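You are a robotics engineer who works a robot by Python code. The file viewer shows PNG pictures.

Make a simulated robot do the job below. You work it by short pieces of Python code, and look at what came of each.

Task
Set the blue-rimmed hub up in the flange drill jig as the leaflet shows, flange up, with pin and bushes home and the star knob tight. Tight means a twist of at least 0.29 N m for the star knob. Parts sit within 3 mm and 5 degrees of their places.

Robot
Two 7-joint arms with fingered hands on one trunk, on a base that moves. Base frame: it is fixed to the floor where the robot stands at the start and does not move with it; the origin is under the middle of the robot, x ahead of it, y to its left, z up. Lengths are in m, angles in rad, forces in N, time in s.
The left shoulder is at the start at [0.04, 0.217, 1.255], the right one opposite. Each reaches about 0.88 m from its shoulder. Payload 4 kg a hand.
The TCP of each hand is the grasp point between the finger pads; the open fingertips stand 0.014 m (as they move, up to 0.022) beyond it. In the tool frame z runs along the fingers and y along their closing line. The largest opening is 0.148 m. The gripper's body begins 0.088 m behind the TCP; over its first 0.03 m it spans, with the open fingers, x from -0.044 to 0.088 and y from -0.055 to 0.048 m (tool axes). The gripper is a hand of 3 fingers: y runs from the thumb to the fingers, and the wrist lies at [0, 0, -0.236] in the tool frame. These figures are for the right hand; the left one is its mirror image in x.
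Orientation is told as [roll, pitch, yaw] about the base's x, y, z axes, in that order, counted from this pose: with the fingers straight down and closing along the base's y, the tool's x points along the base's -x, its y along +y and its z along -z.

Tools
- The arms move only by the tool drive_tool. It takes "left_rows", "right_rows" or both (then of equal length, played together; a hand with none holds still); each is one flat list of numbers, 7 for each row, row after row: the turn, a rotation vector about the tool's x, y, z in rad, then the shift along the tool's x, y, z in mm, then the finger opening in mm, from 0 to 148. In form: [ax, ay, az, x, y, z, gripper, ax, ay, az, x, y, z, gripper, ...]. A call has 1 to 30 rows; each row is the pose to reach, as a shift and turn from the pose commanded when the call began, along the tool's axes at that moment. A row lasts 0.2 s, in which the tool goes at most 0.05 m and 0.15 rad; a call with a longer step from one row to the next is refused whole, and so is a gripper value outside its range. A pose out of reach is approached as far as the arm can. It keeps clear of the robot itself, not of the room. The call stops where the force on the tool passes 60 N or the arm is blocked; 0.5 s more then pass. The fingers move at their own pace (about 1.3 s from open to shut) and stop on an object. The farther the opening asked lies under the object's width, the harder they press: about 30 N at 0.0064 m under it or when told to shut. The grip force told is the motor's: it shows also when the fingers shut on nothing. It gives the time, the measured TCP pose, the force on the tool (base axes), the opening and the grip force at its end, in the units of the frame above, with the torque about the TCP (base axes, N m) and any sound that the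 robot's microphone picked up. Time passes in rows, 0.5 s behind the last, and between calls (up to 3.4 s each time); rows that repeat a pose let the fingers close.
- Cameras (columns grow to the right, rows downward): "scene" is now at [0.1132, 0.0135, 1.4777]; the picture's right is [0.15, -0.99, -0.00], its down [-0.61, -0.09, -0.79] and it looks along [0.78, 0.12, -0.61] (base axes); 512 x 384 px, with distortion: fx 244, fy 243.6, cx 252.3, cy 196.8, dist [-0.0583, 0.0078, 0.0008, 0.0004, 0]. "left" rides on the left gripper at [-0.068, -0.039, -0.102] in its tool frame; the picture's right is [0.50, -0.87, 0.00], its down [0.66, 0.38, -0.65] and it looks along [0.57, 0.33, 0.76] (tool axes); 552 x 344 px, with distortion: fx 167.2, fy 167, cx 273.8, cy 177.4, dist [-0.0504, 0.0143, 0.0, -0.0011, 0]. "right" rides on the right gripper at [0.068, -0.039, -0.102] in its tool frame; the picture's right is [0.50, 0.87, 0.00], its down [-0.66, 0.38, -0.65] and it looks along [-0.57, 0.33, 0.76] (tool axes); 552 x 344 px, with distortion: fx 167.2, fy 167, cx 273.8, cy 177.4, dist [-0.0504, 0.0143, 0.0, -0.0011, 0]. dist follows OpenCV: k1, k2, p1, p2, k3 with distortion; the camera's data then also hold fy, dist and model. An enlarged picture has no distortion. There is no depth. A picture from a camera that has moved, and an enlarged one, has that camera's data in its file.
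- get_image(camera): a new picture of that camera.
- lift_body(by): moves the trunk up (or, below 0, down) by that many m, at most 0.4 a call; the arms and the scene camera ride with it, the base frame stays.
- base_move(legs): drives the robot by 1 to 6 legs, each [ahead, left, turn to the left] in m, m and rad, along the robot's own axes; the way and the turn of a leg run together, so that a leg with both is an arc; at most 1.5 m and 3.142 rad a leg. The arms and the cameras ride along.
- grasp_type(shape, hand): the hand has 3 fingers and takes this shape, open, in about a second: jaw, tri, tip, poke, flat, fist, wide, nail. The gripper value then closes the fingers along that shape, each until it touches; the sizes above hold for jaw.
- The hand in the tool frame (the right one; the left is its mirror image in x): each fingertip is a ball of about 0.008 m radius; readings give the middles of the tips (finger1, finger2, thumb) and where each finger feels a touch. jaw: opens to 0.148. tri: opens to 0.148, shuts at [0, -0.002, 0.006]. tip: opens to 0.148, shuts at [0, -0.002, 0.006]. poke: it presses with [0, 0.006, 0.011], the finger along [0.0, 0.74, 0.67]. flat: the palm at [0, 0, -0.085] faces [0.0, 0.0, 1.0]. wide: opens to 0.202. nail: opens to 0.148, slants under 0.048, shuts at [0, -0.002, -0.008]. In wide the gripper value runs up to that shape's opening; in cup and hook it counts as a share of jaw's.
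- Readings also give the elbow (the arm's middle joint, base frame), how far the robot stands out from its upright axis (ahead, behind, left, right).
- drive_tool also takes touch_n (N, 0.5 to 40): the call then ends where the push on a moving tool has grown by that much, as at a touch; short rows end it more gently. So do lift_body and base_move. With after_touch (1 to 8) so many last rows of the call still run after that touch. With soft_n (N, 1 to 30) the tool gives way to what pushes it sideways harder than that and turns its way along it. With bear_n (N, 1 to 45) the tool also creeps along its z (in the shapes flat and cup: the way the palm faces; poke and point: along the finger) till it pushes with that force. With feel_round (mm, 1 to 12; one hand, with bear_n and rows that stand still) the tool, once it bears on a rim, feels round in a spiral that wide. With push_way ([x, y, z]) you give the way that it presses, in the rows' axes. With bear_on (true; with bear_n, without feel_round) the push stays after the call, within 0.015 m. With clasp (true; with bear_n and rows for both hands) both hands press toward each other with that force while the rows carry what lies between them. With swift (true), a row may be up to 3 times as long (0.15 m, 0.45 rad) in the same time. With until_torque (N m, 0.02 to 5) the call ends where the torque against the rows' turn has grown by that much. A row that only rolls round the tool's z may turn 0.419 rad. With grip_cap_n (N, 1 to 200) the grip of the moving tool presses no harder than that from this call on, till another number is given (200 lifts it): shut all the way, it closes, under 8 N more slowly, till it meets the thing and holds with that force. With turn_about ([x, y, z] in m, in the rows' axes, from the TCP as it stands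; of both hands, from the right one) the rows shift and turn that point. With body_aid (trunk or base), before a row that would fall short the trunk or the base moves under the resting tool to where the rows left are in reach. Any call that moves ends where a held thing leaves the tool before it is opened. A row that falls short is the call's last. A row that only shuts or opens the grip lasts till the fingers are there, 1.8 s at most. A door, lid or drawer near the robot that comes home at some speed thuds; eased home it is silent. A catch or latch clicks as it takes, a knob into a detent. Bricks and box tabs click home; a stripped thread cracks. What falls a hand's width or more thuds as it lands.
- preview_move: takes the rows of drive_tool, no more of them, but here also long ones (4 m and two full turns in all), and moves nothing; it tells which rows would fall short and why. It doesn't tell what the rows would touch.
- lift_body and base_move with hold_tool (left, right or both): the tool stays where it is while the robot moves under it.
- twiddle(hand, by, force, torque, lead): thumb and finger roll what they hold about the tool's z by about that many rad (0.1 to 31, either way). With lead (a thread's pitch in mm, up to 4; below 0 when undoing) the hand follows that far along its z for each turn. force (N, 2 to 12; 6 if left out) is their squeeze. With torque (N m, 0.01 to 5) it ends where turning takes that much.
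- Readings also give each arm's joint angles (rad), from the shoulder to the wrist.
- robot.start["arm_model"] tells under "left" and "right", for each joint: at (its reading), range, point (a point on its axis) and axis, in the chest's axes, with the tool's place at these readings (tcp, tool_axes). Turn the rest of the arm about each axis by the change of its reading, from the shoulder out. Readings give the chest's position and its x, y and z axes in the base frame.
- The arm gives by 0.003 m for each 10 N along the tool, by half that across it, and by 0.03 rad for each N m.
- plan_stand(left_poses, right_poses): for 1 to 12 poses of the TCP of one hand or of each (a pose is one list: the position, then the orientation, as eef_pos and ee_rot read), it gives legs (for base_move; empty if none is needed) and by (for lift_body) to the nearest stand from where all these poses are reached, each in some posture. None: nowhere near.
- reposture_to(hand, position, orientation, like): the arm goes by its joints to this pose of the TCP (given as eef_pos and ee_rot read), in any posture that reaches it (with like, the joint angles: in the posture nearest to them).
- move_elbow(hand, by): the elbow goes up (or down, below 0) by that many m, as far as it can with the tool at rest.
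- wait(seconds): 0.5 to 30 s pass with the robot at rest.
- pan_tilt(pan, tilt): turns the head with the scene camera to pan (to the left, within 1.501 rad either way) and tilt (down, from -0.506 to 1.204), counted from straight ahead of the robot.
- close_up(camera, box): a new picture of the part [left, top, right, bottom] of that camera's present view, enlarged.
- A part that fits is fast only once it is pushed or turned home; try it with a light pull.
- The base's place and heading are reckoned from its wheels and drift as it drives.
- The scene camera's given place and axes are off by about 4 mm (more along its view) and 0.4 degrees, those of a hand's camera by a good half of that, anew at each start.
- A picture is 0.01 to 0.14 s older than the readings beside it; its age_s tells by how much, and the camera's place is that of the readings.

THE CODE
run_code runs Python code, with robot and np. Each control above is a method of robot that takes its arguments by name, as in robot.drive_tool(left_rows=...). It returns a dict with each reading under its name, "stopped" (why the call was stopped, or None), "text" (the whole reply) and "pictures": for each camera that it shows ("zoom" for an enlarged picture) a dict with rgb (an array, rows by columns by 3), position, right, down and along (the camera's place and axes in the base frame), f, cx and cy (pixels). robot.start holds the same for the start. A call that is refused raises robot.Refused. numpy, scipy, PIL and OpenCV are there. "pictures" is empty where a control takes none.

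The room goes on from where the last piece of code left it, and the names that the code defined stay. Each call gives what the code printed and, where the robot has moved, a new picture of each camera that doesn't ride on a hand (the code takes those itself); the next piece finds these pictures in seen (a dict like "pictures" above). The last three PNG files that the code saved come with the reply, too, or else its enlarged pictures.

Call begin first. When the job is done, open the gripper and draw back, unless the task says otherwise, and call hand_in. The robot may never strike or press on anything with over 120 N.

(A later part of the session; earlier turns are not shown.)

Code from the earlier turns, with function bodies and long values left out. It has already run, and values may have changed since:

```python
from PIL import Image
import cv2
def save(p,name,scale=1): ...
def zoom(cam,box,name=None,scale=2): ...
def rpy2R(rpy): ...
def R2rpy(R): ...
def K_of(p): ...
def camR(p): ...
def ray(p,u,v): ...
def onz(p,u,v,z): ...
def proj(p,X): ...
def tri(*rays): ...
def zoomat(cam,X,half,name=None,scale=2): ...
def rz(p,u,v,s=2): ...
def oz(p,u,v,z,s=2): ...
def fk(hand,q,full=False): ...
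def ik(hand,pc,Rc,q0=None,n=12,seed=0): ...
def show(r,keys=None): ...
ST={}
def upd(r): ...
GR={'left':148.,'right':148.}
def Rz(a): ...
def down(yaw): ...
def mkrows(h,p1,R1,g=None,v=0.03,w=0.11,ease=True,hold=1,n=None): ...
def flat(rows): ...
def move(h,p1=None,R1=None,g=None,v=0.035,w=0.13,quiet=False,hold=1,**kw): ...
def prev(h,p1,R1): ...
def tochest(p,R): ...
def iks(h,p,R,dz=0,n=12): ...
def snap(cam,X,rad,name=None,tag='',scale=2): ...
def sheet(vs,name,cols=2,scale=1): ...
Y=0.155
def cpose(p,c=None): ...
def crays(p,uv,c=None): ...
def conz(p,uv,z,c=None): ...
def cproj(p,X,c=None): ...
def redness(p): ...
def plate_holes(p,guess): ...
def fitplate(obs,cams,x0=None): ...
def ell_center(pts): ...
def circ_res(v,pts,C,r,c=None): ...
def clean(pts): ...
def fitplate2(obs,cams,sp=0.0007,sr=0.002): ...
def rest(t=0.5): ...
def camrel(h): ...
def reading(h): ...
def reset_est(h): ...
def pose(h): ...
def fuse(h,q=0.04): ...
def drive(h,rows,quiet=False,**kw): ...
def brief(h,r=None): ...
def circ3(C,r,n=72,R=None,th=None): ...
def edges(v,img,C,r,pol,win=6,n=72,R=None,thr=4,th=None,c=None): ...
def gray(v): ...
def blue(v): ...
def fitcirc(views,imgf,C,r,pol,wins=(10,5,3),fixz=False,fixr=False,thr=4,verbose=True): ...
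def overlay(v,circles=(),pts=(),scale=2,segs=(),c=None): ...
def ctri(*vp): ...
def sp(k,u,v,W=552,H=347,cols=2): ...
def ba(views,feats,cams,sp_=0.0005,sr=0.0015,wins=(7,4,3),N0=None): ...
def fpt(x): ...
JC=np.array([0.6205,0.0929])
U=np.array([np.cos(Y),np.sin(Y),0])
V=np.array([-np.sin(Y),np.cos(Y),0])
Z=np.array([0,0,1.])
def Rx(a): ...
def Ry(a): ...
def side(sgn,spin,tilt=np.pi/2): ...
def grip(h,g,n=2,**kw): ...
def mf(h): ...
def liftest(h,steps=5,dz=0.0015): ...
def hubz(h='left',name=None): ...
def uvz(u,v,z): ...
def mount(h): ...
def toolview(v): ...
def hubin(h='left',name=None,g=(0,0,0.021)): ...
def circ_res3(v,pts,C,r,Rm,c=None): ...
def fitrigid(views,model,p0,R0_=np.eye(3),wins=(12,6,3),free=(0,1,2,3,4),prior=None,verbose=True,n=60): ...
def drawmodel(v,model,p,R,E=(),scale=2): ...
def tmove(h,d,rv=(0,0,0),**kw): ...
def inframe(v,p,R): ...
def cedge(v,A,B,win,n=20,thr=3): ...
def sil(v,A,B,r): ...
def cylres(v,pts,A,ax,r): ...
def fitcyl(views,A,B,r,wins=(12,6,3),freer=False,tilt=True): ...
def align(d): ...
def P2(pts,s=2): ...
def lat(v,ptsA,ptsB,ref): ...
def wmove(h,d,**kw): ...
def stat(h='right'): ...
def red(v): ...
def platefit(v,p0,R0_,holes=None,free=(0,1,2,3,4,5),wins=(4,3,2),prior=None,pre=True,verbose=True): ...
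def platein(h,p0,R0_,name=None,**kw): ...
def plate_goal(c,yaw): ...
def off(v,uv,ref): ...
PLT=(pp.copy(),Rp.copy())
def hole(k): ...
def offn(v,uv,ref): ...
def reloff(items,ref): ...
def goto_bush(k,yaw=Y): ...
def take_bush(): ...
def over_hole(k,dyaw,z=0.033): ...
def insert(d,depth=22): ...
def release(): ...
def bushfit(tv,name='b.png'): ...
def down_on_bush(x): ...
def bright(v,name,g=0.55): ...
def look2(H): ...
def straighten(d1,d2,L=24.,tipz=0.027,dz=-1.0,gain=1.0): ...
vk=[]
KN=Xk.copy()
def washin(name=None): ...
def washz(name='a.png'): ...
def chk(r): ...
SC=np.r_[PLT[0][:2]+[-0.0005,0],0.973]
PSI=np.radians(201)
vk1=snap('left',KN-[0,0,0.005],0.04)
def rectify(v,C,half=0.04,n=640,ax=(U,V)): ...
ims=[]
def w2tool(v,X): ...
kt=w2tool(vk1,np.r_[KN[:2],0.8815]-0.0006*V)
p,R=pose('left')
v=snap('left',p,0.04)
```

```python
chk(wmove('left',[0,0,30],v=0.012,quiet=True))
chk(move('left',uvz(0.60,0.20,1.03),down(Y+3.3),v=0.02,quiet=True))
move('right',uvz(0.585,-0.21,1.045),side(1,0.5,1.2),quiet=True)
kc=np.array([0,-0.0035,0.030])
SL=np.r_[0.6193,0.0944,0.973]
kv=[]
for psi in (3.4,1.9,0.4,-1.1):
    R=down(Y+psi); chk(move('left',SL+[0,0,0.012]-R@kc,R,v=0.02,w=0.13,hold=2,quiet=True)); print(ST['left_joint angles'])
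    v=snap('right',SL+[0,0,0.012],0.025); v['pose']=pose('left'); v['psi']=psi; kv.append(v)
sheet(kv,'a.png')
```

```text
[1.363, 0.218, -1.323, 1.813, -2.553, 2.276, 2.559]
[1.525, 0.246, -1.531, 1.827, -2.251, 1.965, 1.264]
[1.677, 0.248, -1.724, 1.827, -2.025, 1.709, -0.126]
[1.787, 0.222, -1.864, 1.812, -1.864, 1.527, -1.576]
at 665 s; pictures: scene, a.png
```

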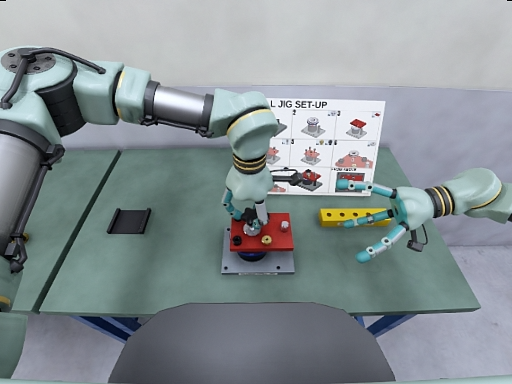

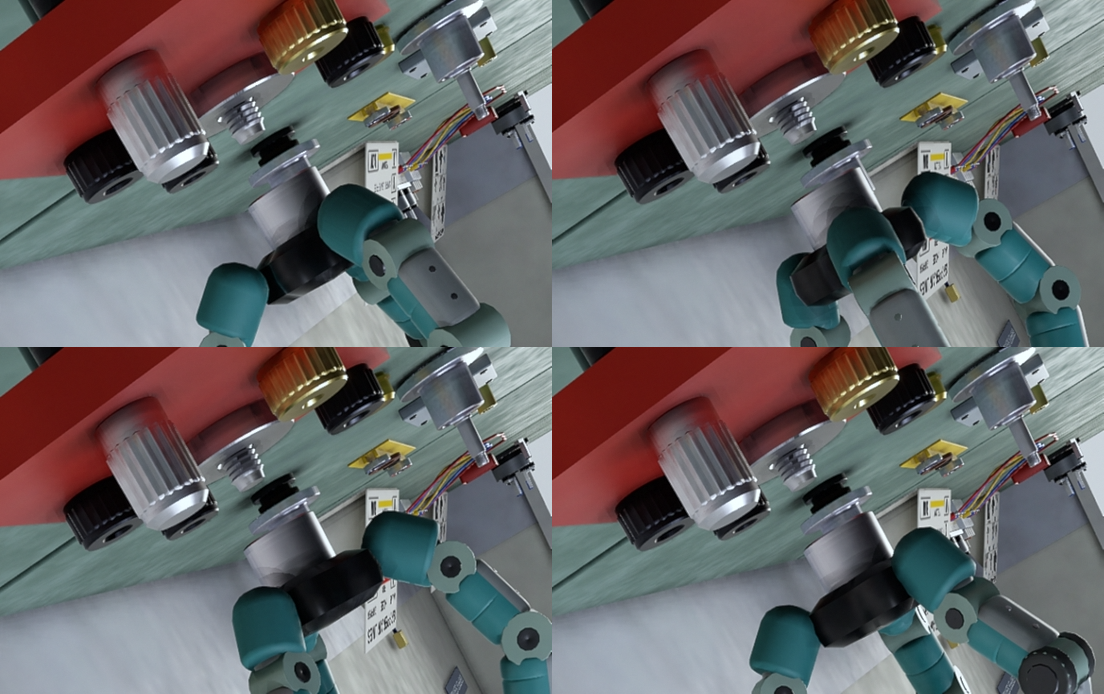

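```python
def sideview(v,C,half=0.025,n=500,g=0.8):
    o,_=cpose(v); d=(C-o)*[1,1,0]; d/=np.linalg.norm(d); left=np.cross(Z,d)
    im=rectify(v,C,half,n,ax=(Z,left)); im=(255*(im/255.)**g).astype(np.uint8)
    return im,left
ims=[]
for v in kv:
    im,left=sideview(v,SL+[0,0,0.012]); ims.append(im)
print(left@U,left@V)
sheet(ims,'a.png')
```

```text
-0.972274523766434 0.23384236236138678
at 665 s; pictures: a.png
```

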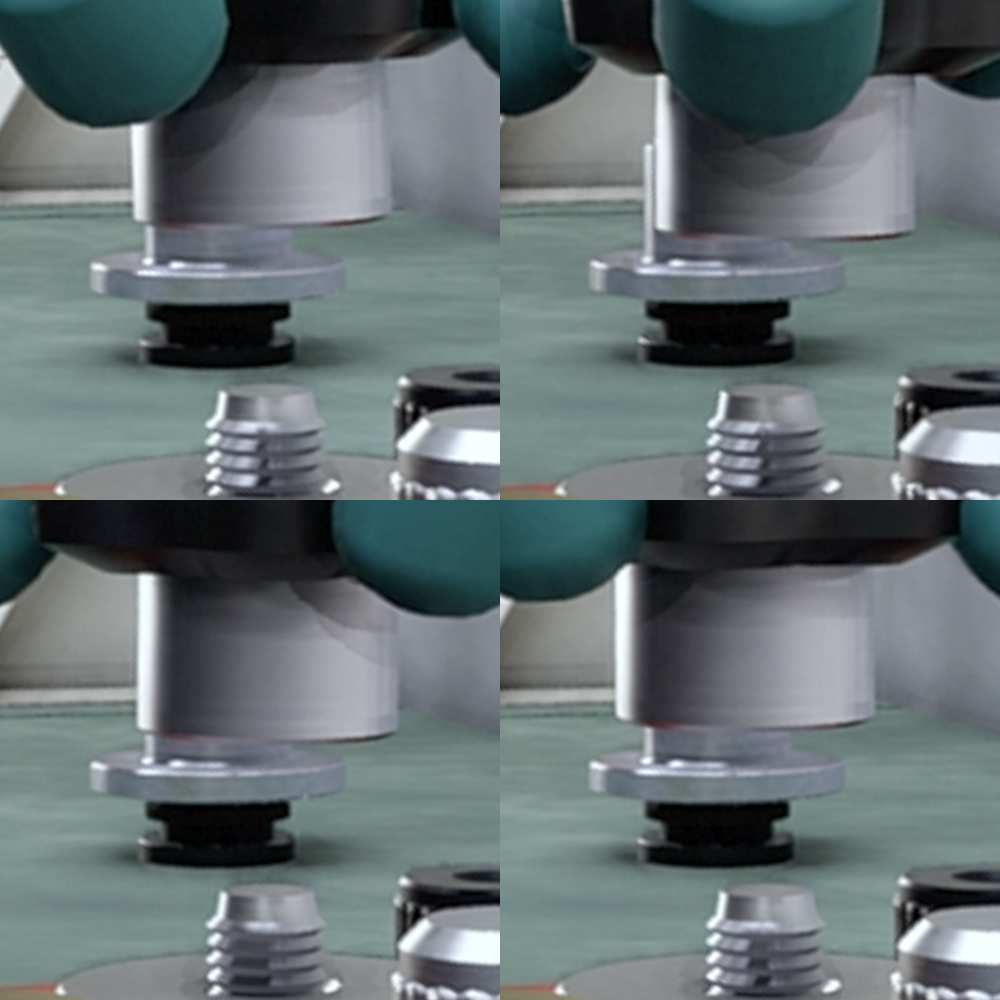

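```python
kc=np.array([0.001,-0.0053,0.029]); SL=np.r_[0.6193,0.0936,0.973]
R=down(Y+3.6); chk(move('left',SL+[0,0,0.012]-R@kc,R,v=0.02,w=0.13,hold=1,quiet=True))
chk(move('left',SL+[0,0,0.002]-R@kc,R,v=0.003,hold=3,touch_n=2)); print(ST['left_joint angles'])
v=snap('right',SL+[0,0,0.005],0.025); im,_=sideview(v,SL+[0,0,0.005],n=700); Image.fromarray(im).save('a.png')
vs_=snap('scene',SL,0.04,'b.png'); vl=snap('left',SL,0.035); bright(vl,'c.png',0.7)
```

```text
(estimate reset left [0.8667 1.8094 0.3   ] [-0.001  -0.002   0.1032] )
   (estimate reset left [-0.3333  1.3094  8.4   ] [-0.0056 -0.0107  0.0912] )
left t 669.7 pos [0.6212 0.09   1.0124] est [0.6212 0.09   1.0124] rot [ 0.011  0.005 -2.437] F [-0.4, 1.1, -0.7] T [-0.03, -0.02, 0.02] w 0.0391 gf 18.1 | stop: None
   > left_touch: [[-0.0193, 0.0065, 0.0061], [0.0197, 0.007, 0.0052], [0.0003, -0.0225, 0.0047]]
   > left hand out of reach, approached as far as the arm can: row 3 (row 3: joint 7 at its end (1 is at the shoulder); short by 0.005 m and 0.052 rad)
[2.004, 0.099, -2.169, 1.817, -1.534, 1.126, -2.99]
at 670 s; pictures: scene, a.png, b.png, c.png
```

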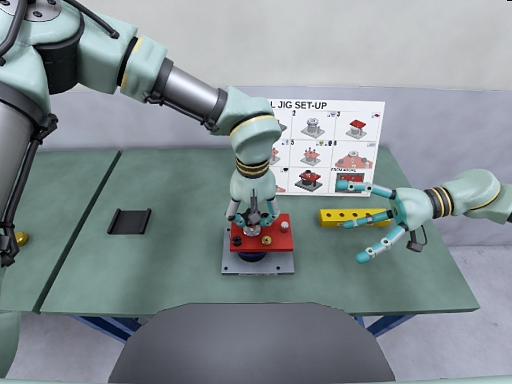

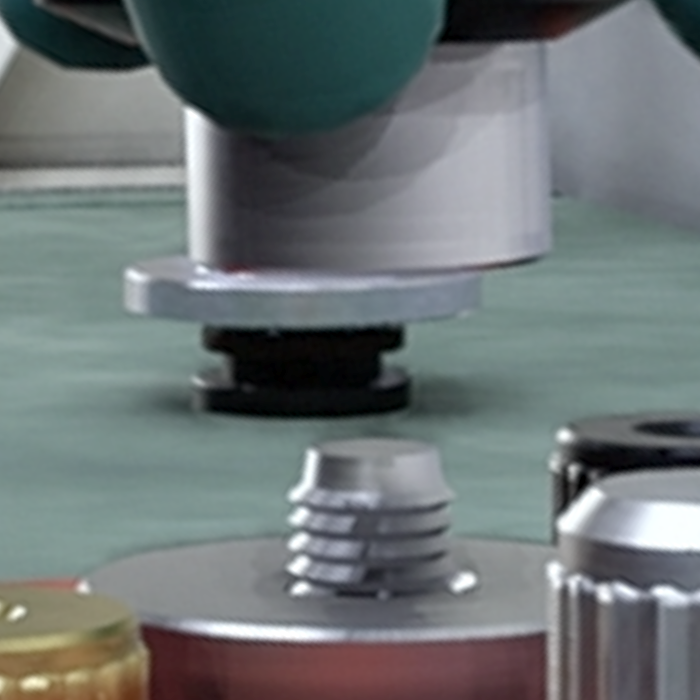

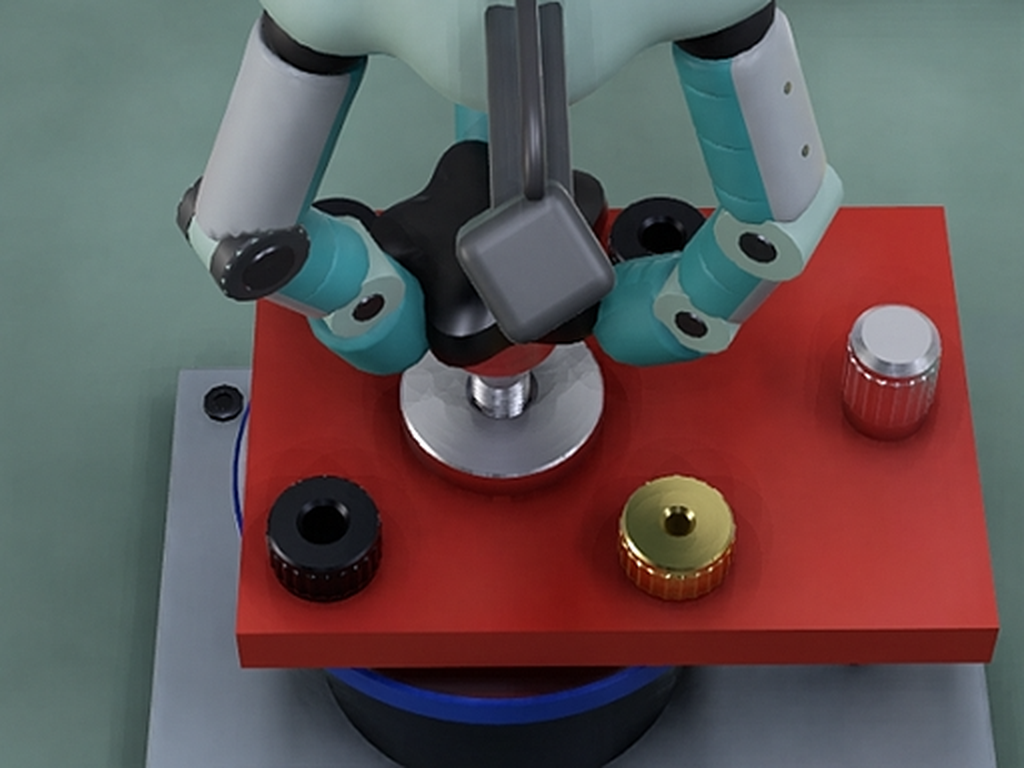

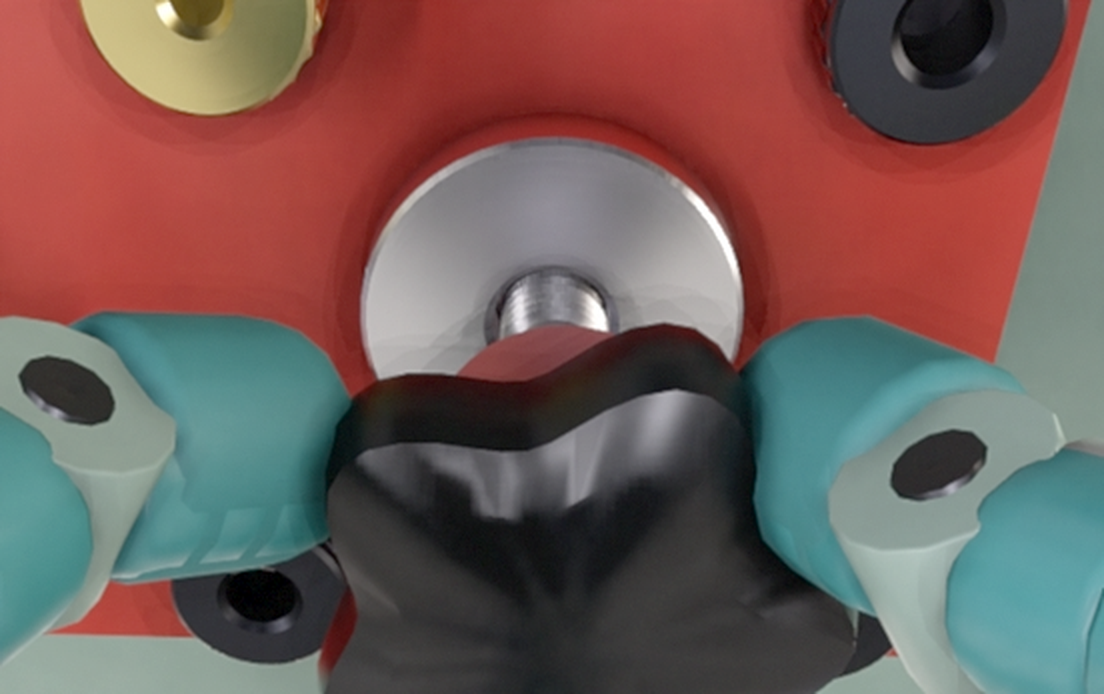

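```python
drive('left',[[0,0,-0.1*i,0,0,-2*i,0] for i in range(1,6)]+[[0,0,-0.5,0,0,-10,0]]*2); reset_est('left')
for psi in (-1.0,0.8,2.4,3.5):
    R=down(Y+psi); chk(move('left',SL+[0,0,0.014]-R@kc,R,v=0.02,w=0.13,hold=1,quiet=True)); print(ST['left_joint angles'],ST['left_eef_pos'],pose('left')[0])
chk(move('left',SL+[0,0,0.002]-R@kc,R,v=0.003,hold=3,touch_n=2))
def klook():
    v=snap('right',SL+[0,0,0.005],0.025); im,_=sideview(v,SL+[0,0,0.005],n=700); Image.fromarray(im).save('a.png')
    vs_=snap('scene',SL,0.04,'b.png'); vl=snap('left',SL,0.035); bright(vl,'c.png',0.7); return v,vs_,vl
v,vs_,vl=klook()
```

```text
left t 671.3 pos [0.6224 0.0901 1.0215] est [0.6218 0.0901 1.0219] rot [ 0.007  0.003 -1.939] F [-0.5, -0.1, 0.5] T [0.01, 0.02, -0.03] w 0.0391 gf 18.6 | stop: None
   > left_mean force: [-0.11, -0.13, -0.85]
   > left_touch: [[-0.019, 0.0075, 0.0058], [0.0197, 0.0069, 0.0051], [-0.0007, -0.0233, 0.0049]]
   > right_mean force: [-0.06, 0.04, -0.12]
[2.032, 0.098, -2.199, 1.81, -1.484, 1.107, -1.438] [0.6229, 0.0967, 1.0177] [0.6234 0.0965 1.0169]
[2.094, 0.065, -2.276, 1.845, -1.388, 1.0, 0.384] [0.6168, 0.0997, 1.0158] [0.616  0.0983 1.0159]
[2.122, 0.019, -2.307, 1.836, -1.323, 0.953, 1.976] [0.6151, 0.0889, 1.0171] [0.6154 0.0895 1.0163]
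[2.161, -0.037, -2.384, 1.803, -1.176, 0.876, 2.998] [0.6216, 0.088, 1.0167] [0.6212 0.0884 1.0162]
left t 686.9 pos [0.6198 0.0877 1.0041] est [0.6208 0.0883 1.004 ] rot [-0.003 -0.004 -2.629] F [-0.2, 0.0, -1.4] T [-0.01, 0.04, -0.03] w 0.039 gf 18.6 | stop: None
   > left_mean force: [0.32, -0.06, -0.74]
   > left_touch: [[-0.0193, 0.0064, 0.006], [0.0199, 0.0067, 0.0046], [0.0006, -0.0234, 0.0052]]
   > right_mean force: [-0.14, 0.01, -0.01]
at 687 s; pictures: scene, a.png, b.png, c.png
```

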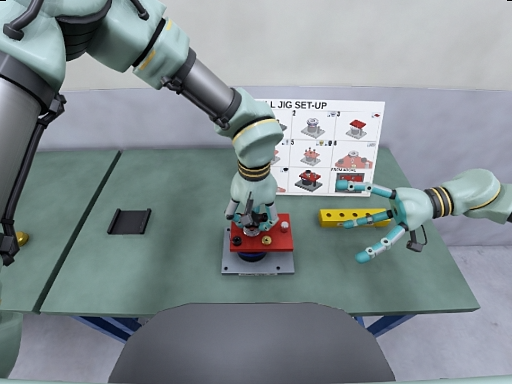

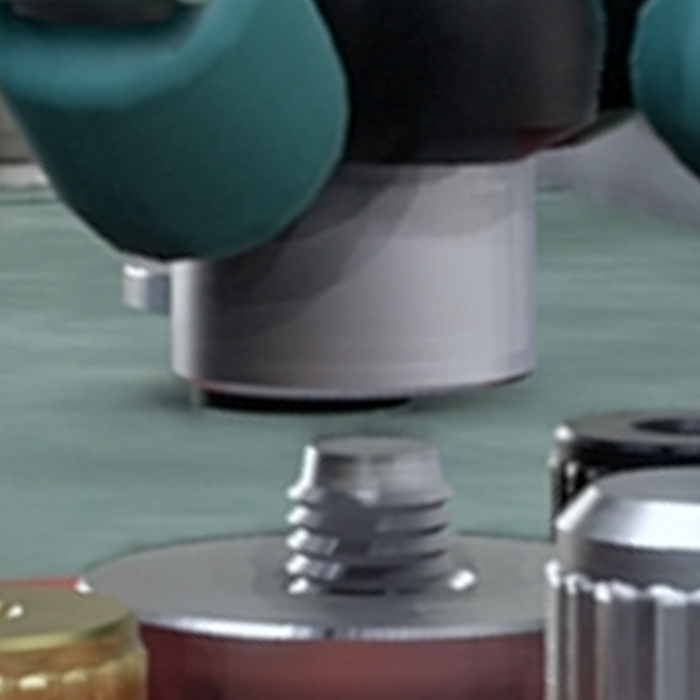

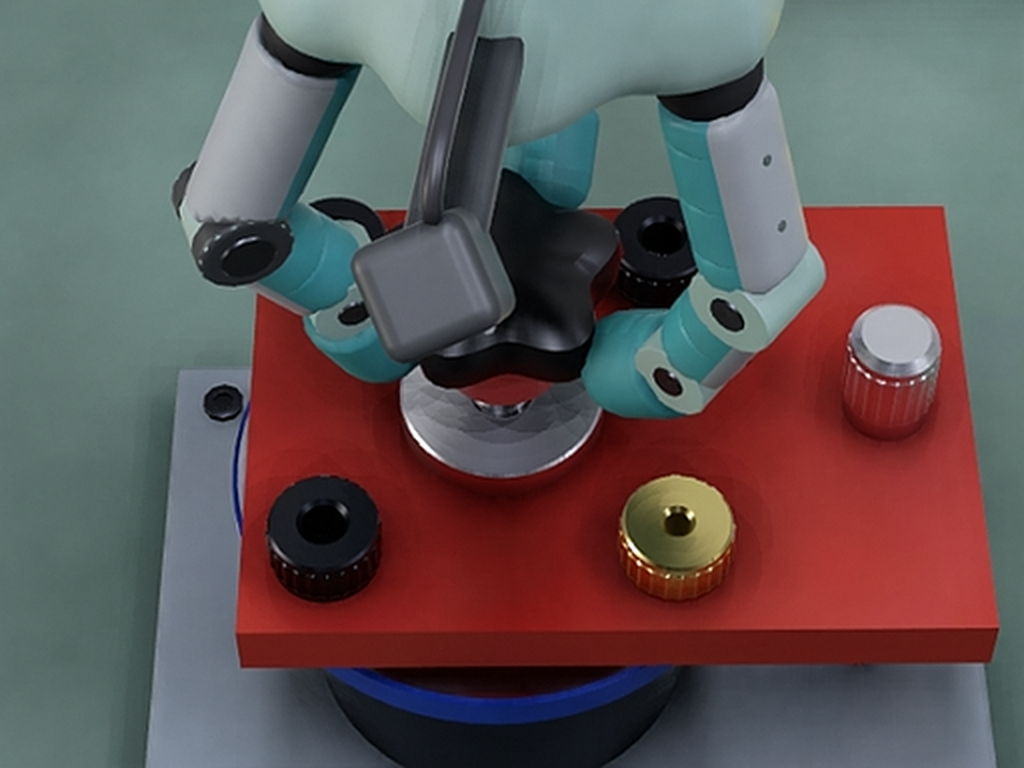

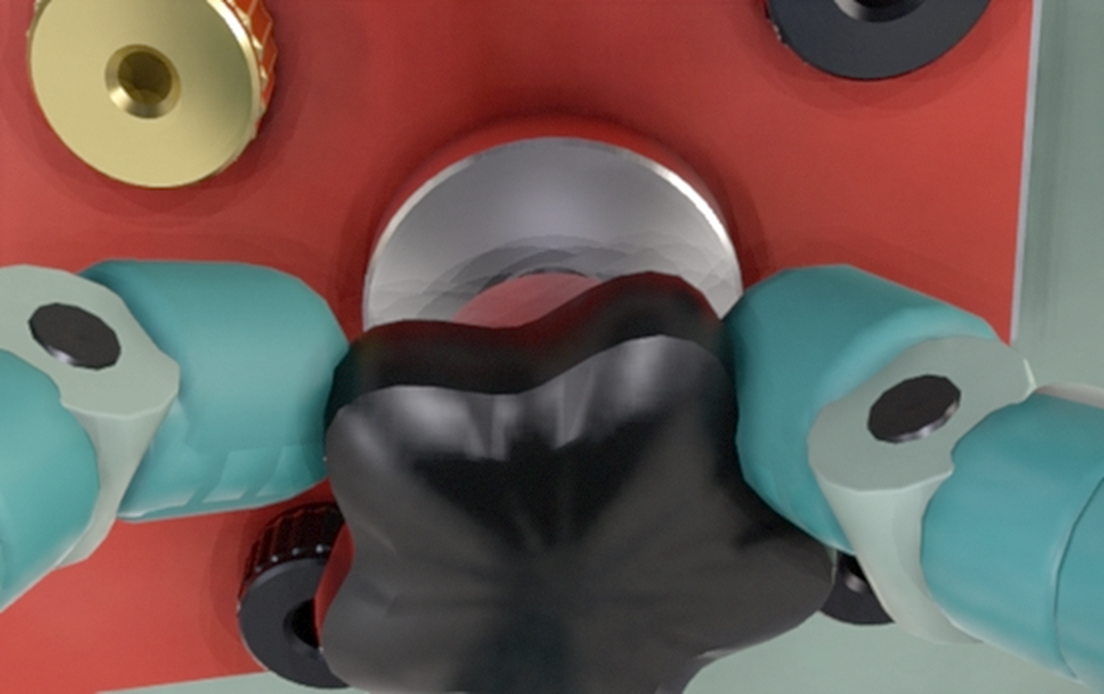

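```python
p,R=pose('left'); c=p+R@kc; R2=Rz(-0.15)@R
chk(move('left',c+(1.3*U+1.2*V-1*Z)/1000-R2@kc,R2,v=0.002,w=0.05,hold=2,touch_n=3))
v,vs_,vl=klook()
```

```text
left t 688.5 pos [0.6196 0.0901 1.0037] est [0.6208 0.0896 1.0032] rot [ 0.    -0.002 -2.777] F [0.0, -0.5, -1.2] T [0.0, 0.01, -0.01] w 0.039 gf 18.4 | stop: None
   > left_mean force: [-0.32, -0.94, -0.32]
   > left_touch: [[-0.0197, 0.007, 0.0057], [0.0195, 0.0072, 0.0047], [-0.0001, -0.0225, 0.0051]]
   > right_mean force: [0.21, -0.3, -0.01]
at 689 s; pictures: scene, a.png, b.png, c.png
```

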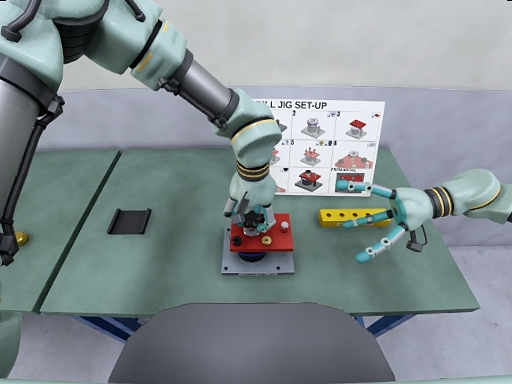

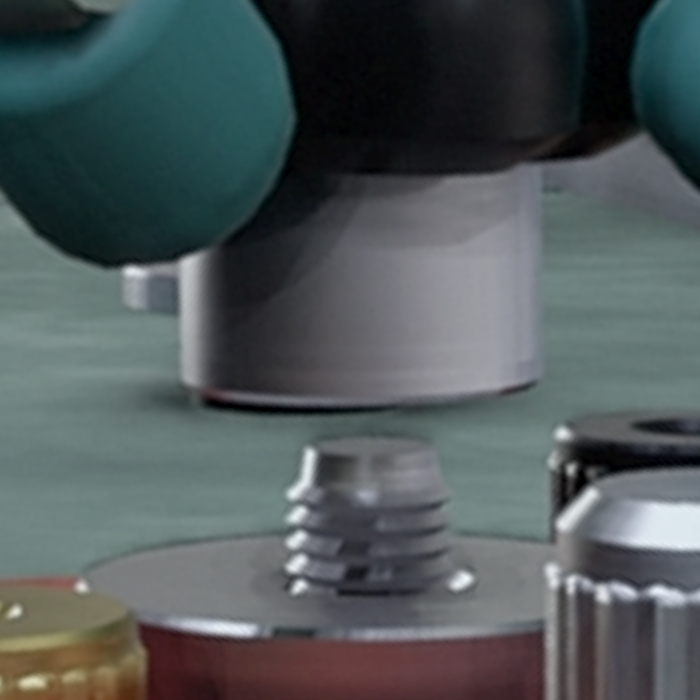

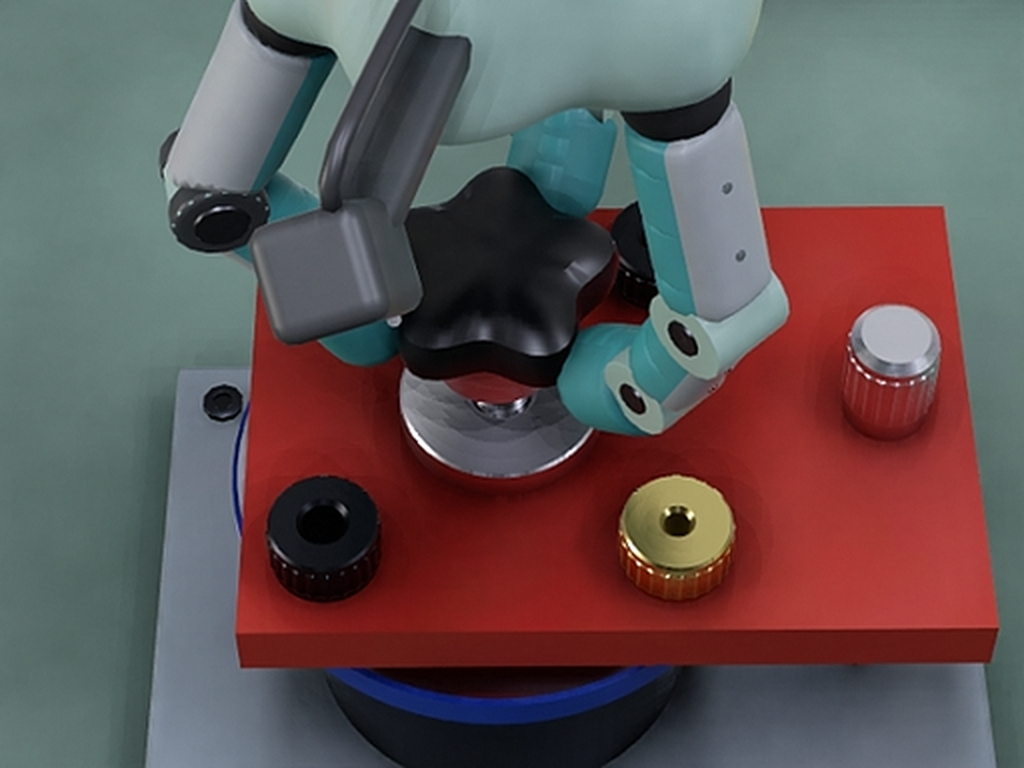

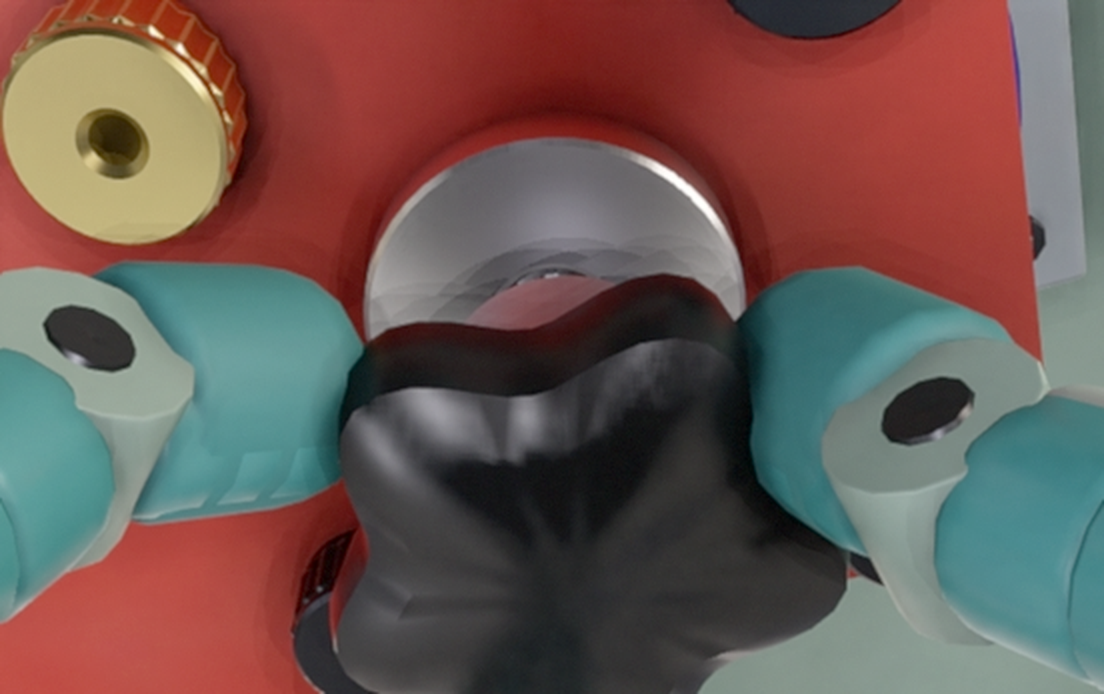

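```python
r=wmove('left',[0.4,0,-13],v=0.001,hold=2,touch_n=4)
v,vs_,vl=klook()
```

```text
left t 691.6 pos [0.6213 0.0897 0.9955] est [0.6213 0.0897 0.9955] rot [-0.002 -0.002 -2.775] F [-0.7, 0.8, 1.7] T [0.03, 0.03, 0.02] w 0.039 gf 17.5 | stop: stopped in row 13 (left hand): the force on the tool changed by as much as was asked; the commanded pose now lies on the row's line, as far along as the tool got
   > left_touch: [[-0.0189, 0.0065, 0.0061], [0.0198, 0.0073, 0.0047], [-0.0001, -0.0222, 0.0056]]
   > stopped in row 13 (left hand): the force on the tool changed by as much as was asked; the commanded pose now lies on the row's line, as far along as the tool got
at 692 s; pictures: scene, a.png, b.png, c.png
```

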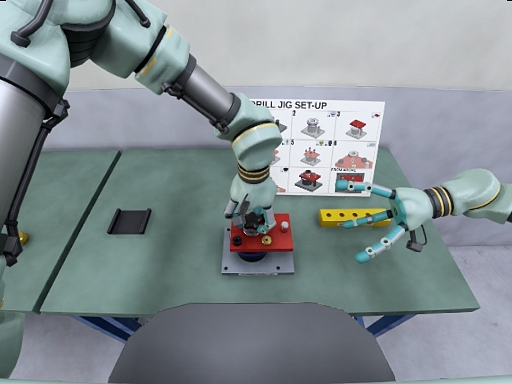

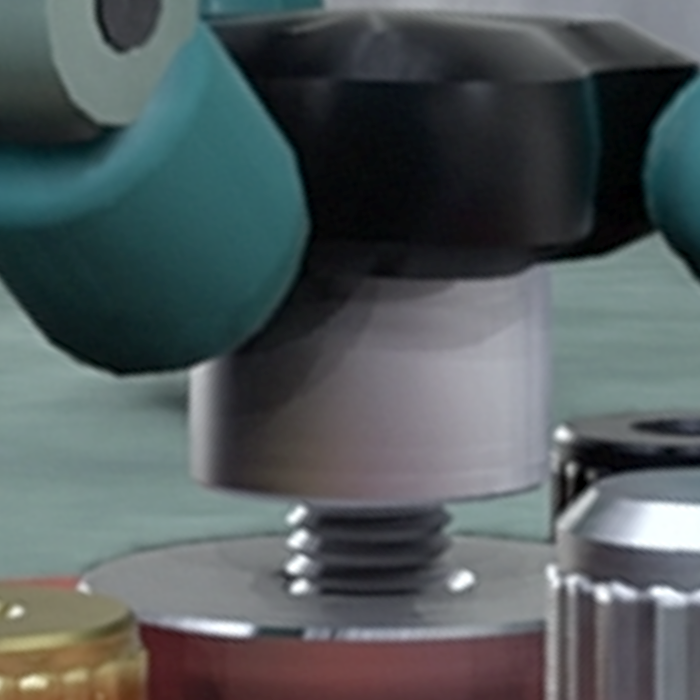

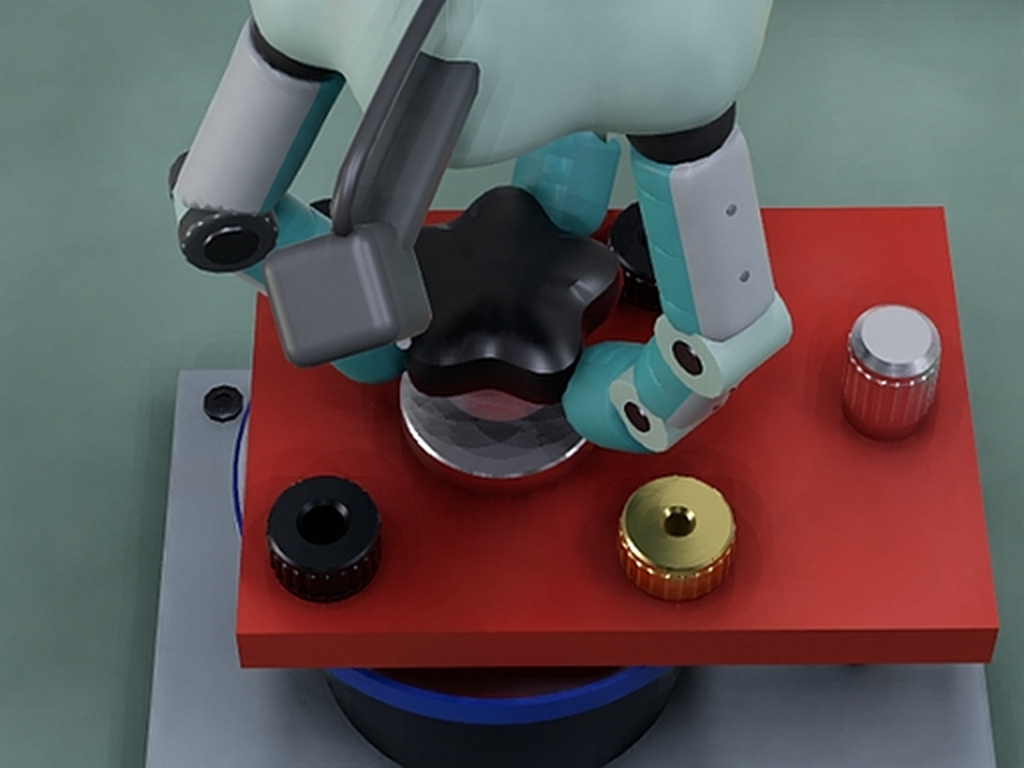

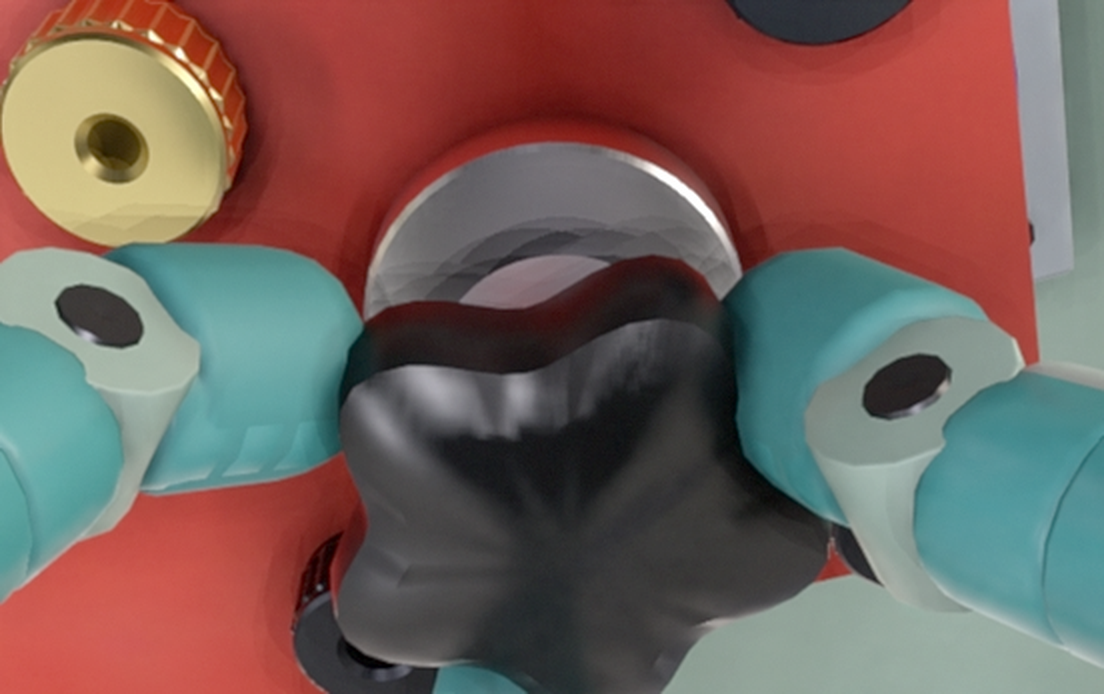

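```python
def turn(ang,step=0.14,g=0,dz=0.0,**kw):
    n=int(np.ceil(abs(ang)/step)); rows=[[0,0,ang*i/n,0,0,dz*i/n,g] for i in range(1,n+1)]
    rows+= [rows[-1]]*min(2,30-n)
    return drive('left',rows,turn_about=[float(kc[0]),float(kc[1]),0.0],**kw)
def gap(name='a.png'):
    v=snap('right',SL+[0,0,0.005],0.025); im,_=sideview(v,SL+[0,0,0.005],n=700)
    if name: Image.fromarray(im).save(name)
    return im
ims=[]
for i in range(2):
    r=turn(2.513,bear_n=4,until_torque=0.2); print(ST['left_joint angles']); ims.append(gap(None))
    if r['stopped']: break
sheet(ims,'a.png')
```

```text
left t 695.7 pos [0.6151 0.0969 0.9952] est [0.6151 0.0969 0.9952] rot [0.    0.002 0.991] F [-2.0, -1.9, 2.5] T [-0.01, -0.02, -0.03] w 0.0396 gf 17.8 | stop: None
   > left_mean force: [-1.79, -2.54, 2.48]
   > left_touch: [[-0.0192, 0.007, 0.0063], [0.0199, 0.0072, 0.0054], [0.0001, -0.0231, 0.005]]
   > right_mean force: [0.21, 0.25, -0.72]
[2.019, 0.077, -2.255, 1.834, -1.48, 1.023, 0.456]
left t 699.9 pos [0.6256 0.0944 0.995 ] est [0.6256 0.0944 0.995 ] rot [-0.001 -0.008 -1.515] F [-0.5, -1.7, 3.1] T [-0.07, 0.05, 0.07] w 0.0405 gf 18.2 | stop: None
   > left_mean force: [-0.94, -1.28, 3.03]
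   > left_touch: [[-0.0192, 0.0073, 0.0053], [0.0195, 0.0072, 0.0053], [0.0005, -0.0247, 0.0054]]
   > right_mean force: [0.16, -0.26, -0.33]
[1.962, 0.101, -2.185, 1.791, -1.552, 1.115, -2.08]
at 700 s; pictures: scene, a.png
```

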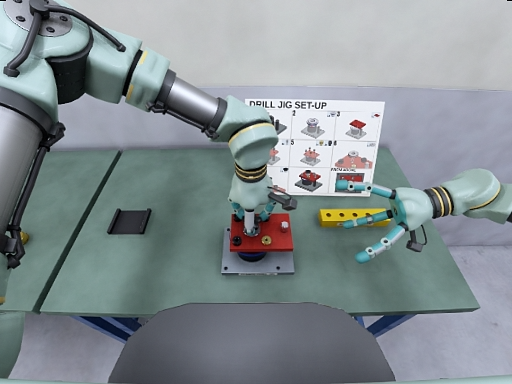

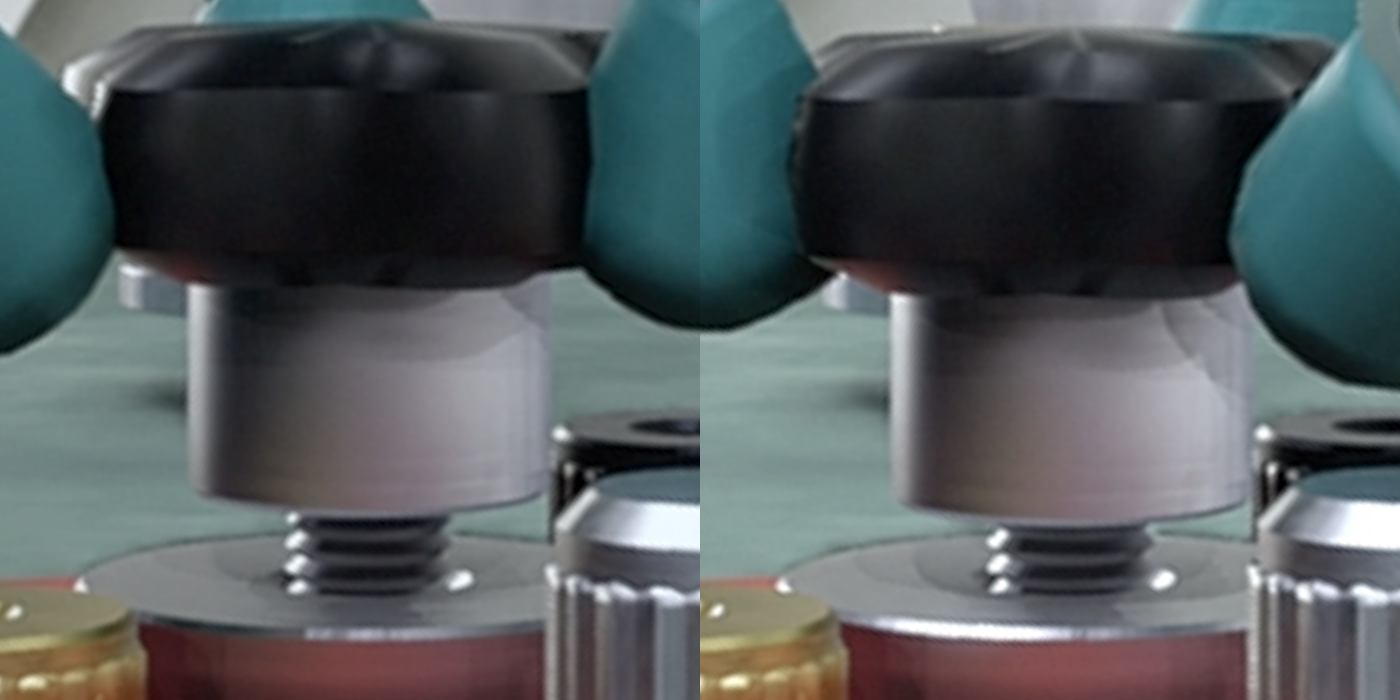

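```python
import inspect
r = robot.wait(seconds=0.5)
print(r['text'])
```

```text
time_s: 700.5
left_eef_pos: [0.6256, 0.0944, 0.995]
left_ee_rot: [-0.001, -0.008, -1.515]
left_ft_force: [-1.0, -2.6, 4.1]
left_mean force: [-0.99, -1.68, 3.38]
left_torque: [-0.04, 0.05, 0.08]
left_width: 0.0405
left_gripper_force: 17.8
left_shape: jaw
left_fingertips: [[-0.0217, 0.0114, 0.0044], [0.0223, 0.0106, 0.0045], [0.0005, -0.0286, 0.005]]
left_touch: [[-0.019, 0.0073, 0.0048], [0.0185, 0.0072, 0.005], [0.0002, -0.0234, 0.0053]]
left_joint angles: [1.962, 0.101, -2.185, 1.791, -1.552, 1.115, -2.08]
left_elbow: [0.5342, 0.3146, 1.3851]
right_eef_pos: [0.6107, -0.1195, 1.0458]
right_ee_rot: [1.156, -0.462, 0.354]
right_ft_force: [0.7, 0.2, -0.1]
right_mean force: [-0.17, 0.27, -0.48]
right_torque: [-0.03, -0.03, 0.0]
right_width: 0.1471
right_gripper_force: 0.0
right_shape: jaw
right_fingertips: [[0.0707, 0.0415, 0.0058], [-0.0709, 0.0399, 0.0059], [0.0006, -0.0819, 0.0057]]
right_joint angles: [1.222, 1.3, -1.564, 1.897, -0.74, 1.051, 0.717]
right_elbow: [0.4309, -0.5014, 1.2106]
trunk travel left (down, up): [-0.43, 0.075]
robot x, y, heading: [0.1872, 0.033, 0.155]
stands out: [0.501, 0.276, 0.295, 0.63]
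chest position: [0.193, 0.0273, 1.2586]
chest axes: [[0.9879, 0.1552, -0.0036], [-0.1552, 0.9879, 0.0022], [0.0039, -0.0016, 1.0]]
head pan, tilt: [-0.002, 0.848]
at 700 s; pictures: scene
```

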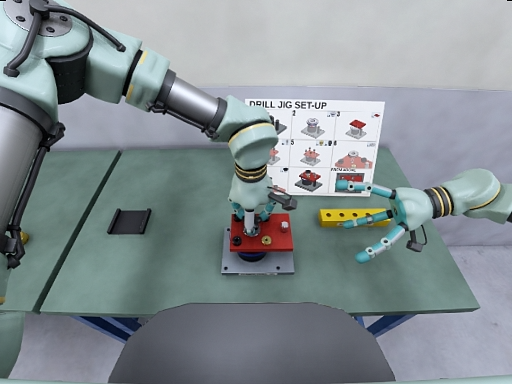

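```python
im0=gap(None)
r=grip('left',66,3)
im1=gap(None)
Image.fromarray(np.hstack([im0,im1])).save('a.png')
vl=snap('left',SL,0.035); bright(vl,'c.png',0.7)
print(pose('left'))
```

```text
left t 702.8 pos [0.6259 0.0944 0.9948] est [0.6258 0.0944 0.9949] rot [ 0.002 -0.006 -1.513] F [-0.4, 0.2, -0.1] T [0.01, -0.01, -0.01] w 0.0662 gf 0.0 | stop: None
   > left_mean force: [-0.2, 0.14, 0.41]
   > right_mean force: [-0.02, -0.07, 0.09]
   tips [[-0.0354, 0.0202, 0.0061], [0.0355, 0.0208, 0.0062], [0.0001, -0.0409, 0.0061]]
(array([0.6258, 0.0944, 0.9949]), array([[-0.0568,  0.9984,  0.0009],
       [ 0.9984,  0.0568, -0.0069],
       [-0.007 ,  0.0005, -1.    ]]))
at 703 s; pictures: scene, a.png, c.png
```

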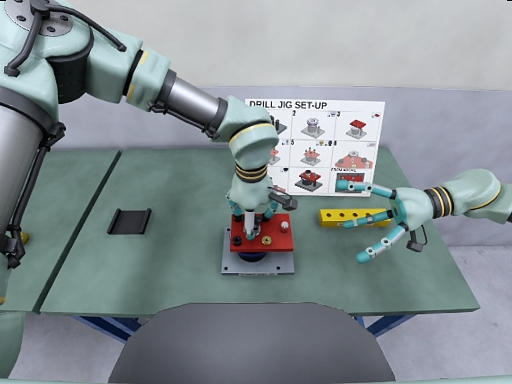

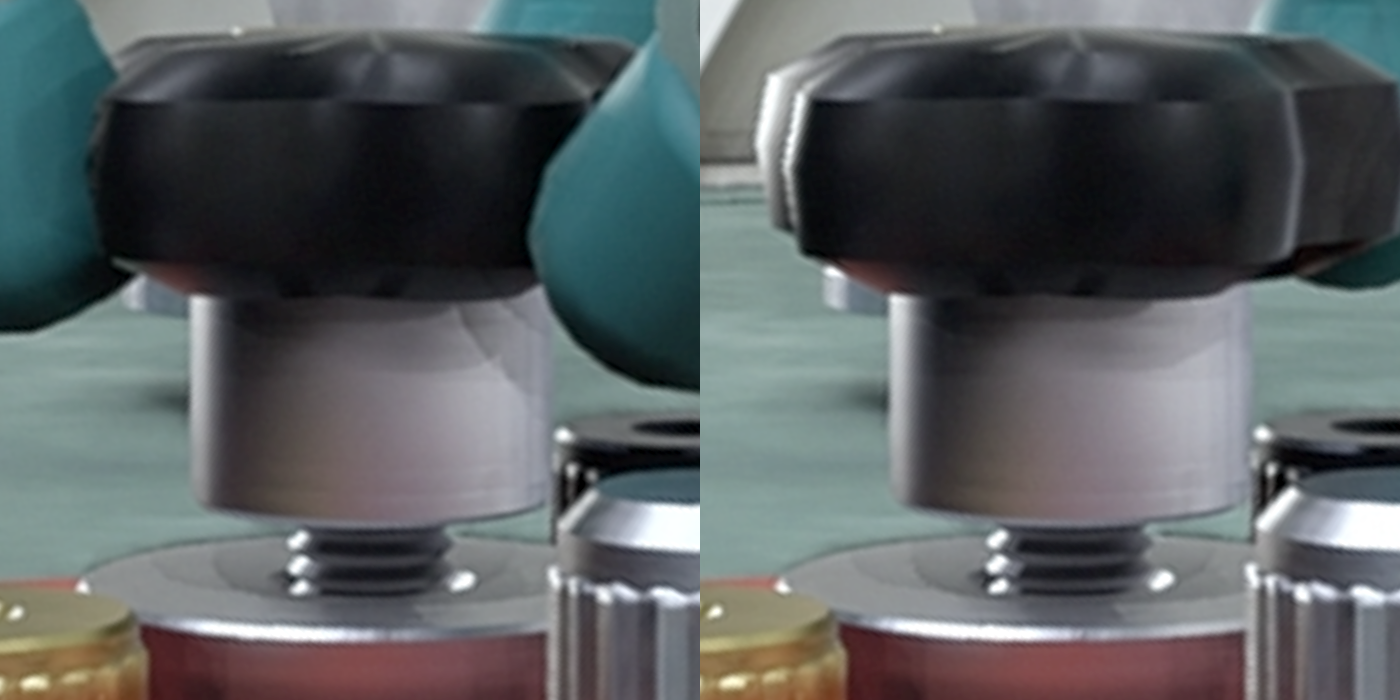

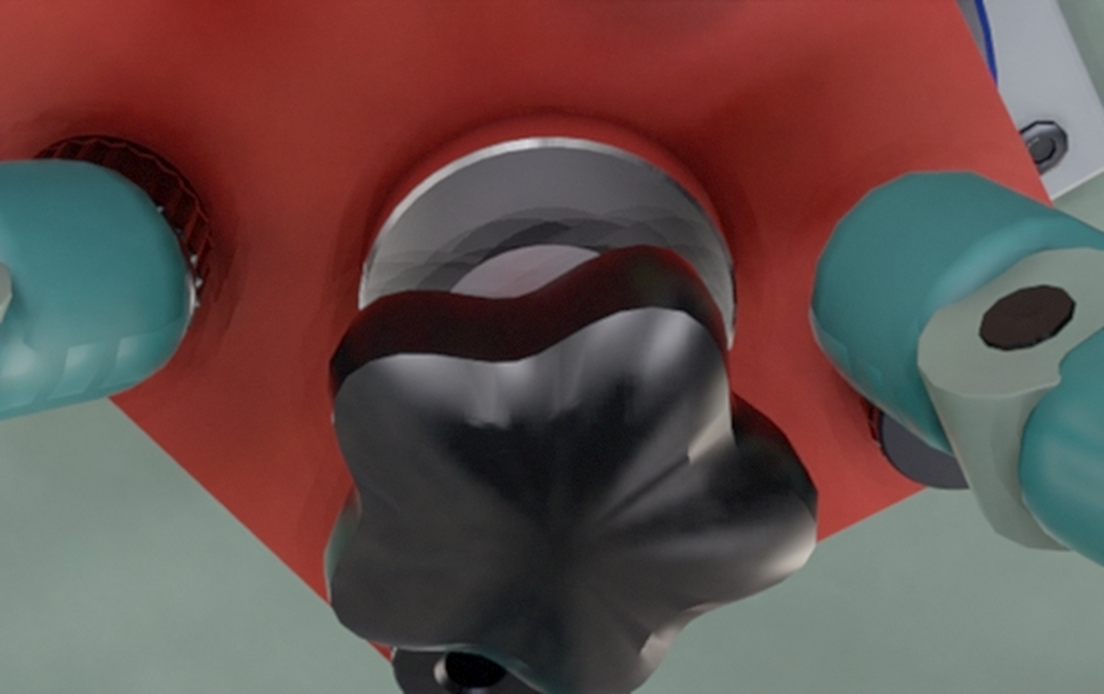

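```python
print(SL,JC,PLT)
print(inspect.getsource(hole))
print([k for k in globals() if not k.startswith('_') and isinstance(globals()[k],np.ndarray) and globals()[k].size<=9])
v=snap('right',SL+[0,0,0.0],0.075,'a.png')
vs_=snap('scene',SL,0.09,'b.png')
```

```text
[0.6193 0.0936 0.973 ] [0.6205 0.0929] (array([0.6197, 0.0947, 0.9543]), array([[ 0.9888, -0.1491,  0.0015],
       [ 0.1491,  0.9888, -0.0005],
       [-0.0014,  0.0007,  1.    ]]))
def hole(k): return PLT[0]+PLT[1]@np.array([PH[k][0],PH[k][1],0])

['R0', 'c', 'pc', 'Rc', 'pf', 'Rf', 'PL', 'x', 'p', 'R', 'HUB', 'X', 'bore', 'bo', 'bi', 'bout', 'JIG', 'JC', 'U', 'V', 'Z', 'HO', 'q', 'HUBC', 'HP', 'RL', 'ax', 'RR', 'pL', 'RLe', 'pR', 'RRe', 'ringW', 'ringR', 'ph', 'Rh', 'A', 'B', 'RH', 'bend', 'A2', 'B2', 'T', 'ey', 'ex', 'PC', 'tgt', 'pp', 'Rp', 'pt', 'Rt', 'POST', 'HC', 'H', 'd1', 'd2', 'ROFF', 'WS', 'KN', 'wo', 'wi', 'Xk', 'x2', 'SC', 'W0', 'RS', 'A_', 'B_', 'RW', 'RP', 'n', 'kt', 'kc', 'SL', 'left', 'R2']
at 703 s; pictures: a.png, b.png
```

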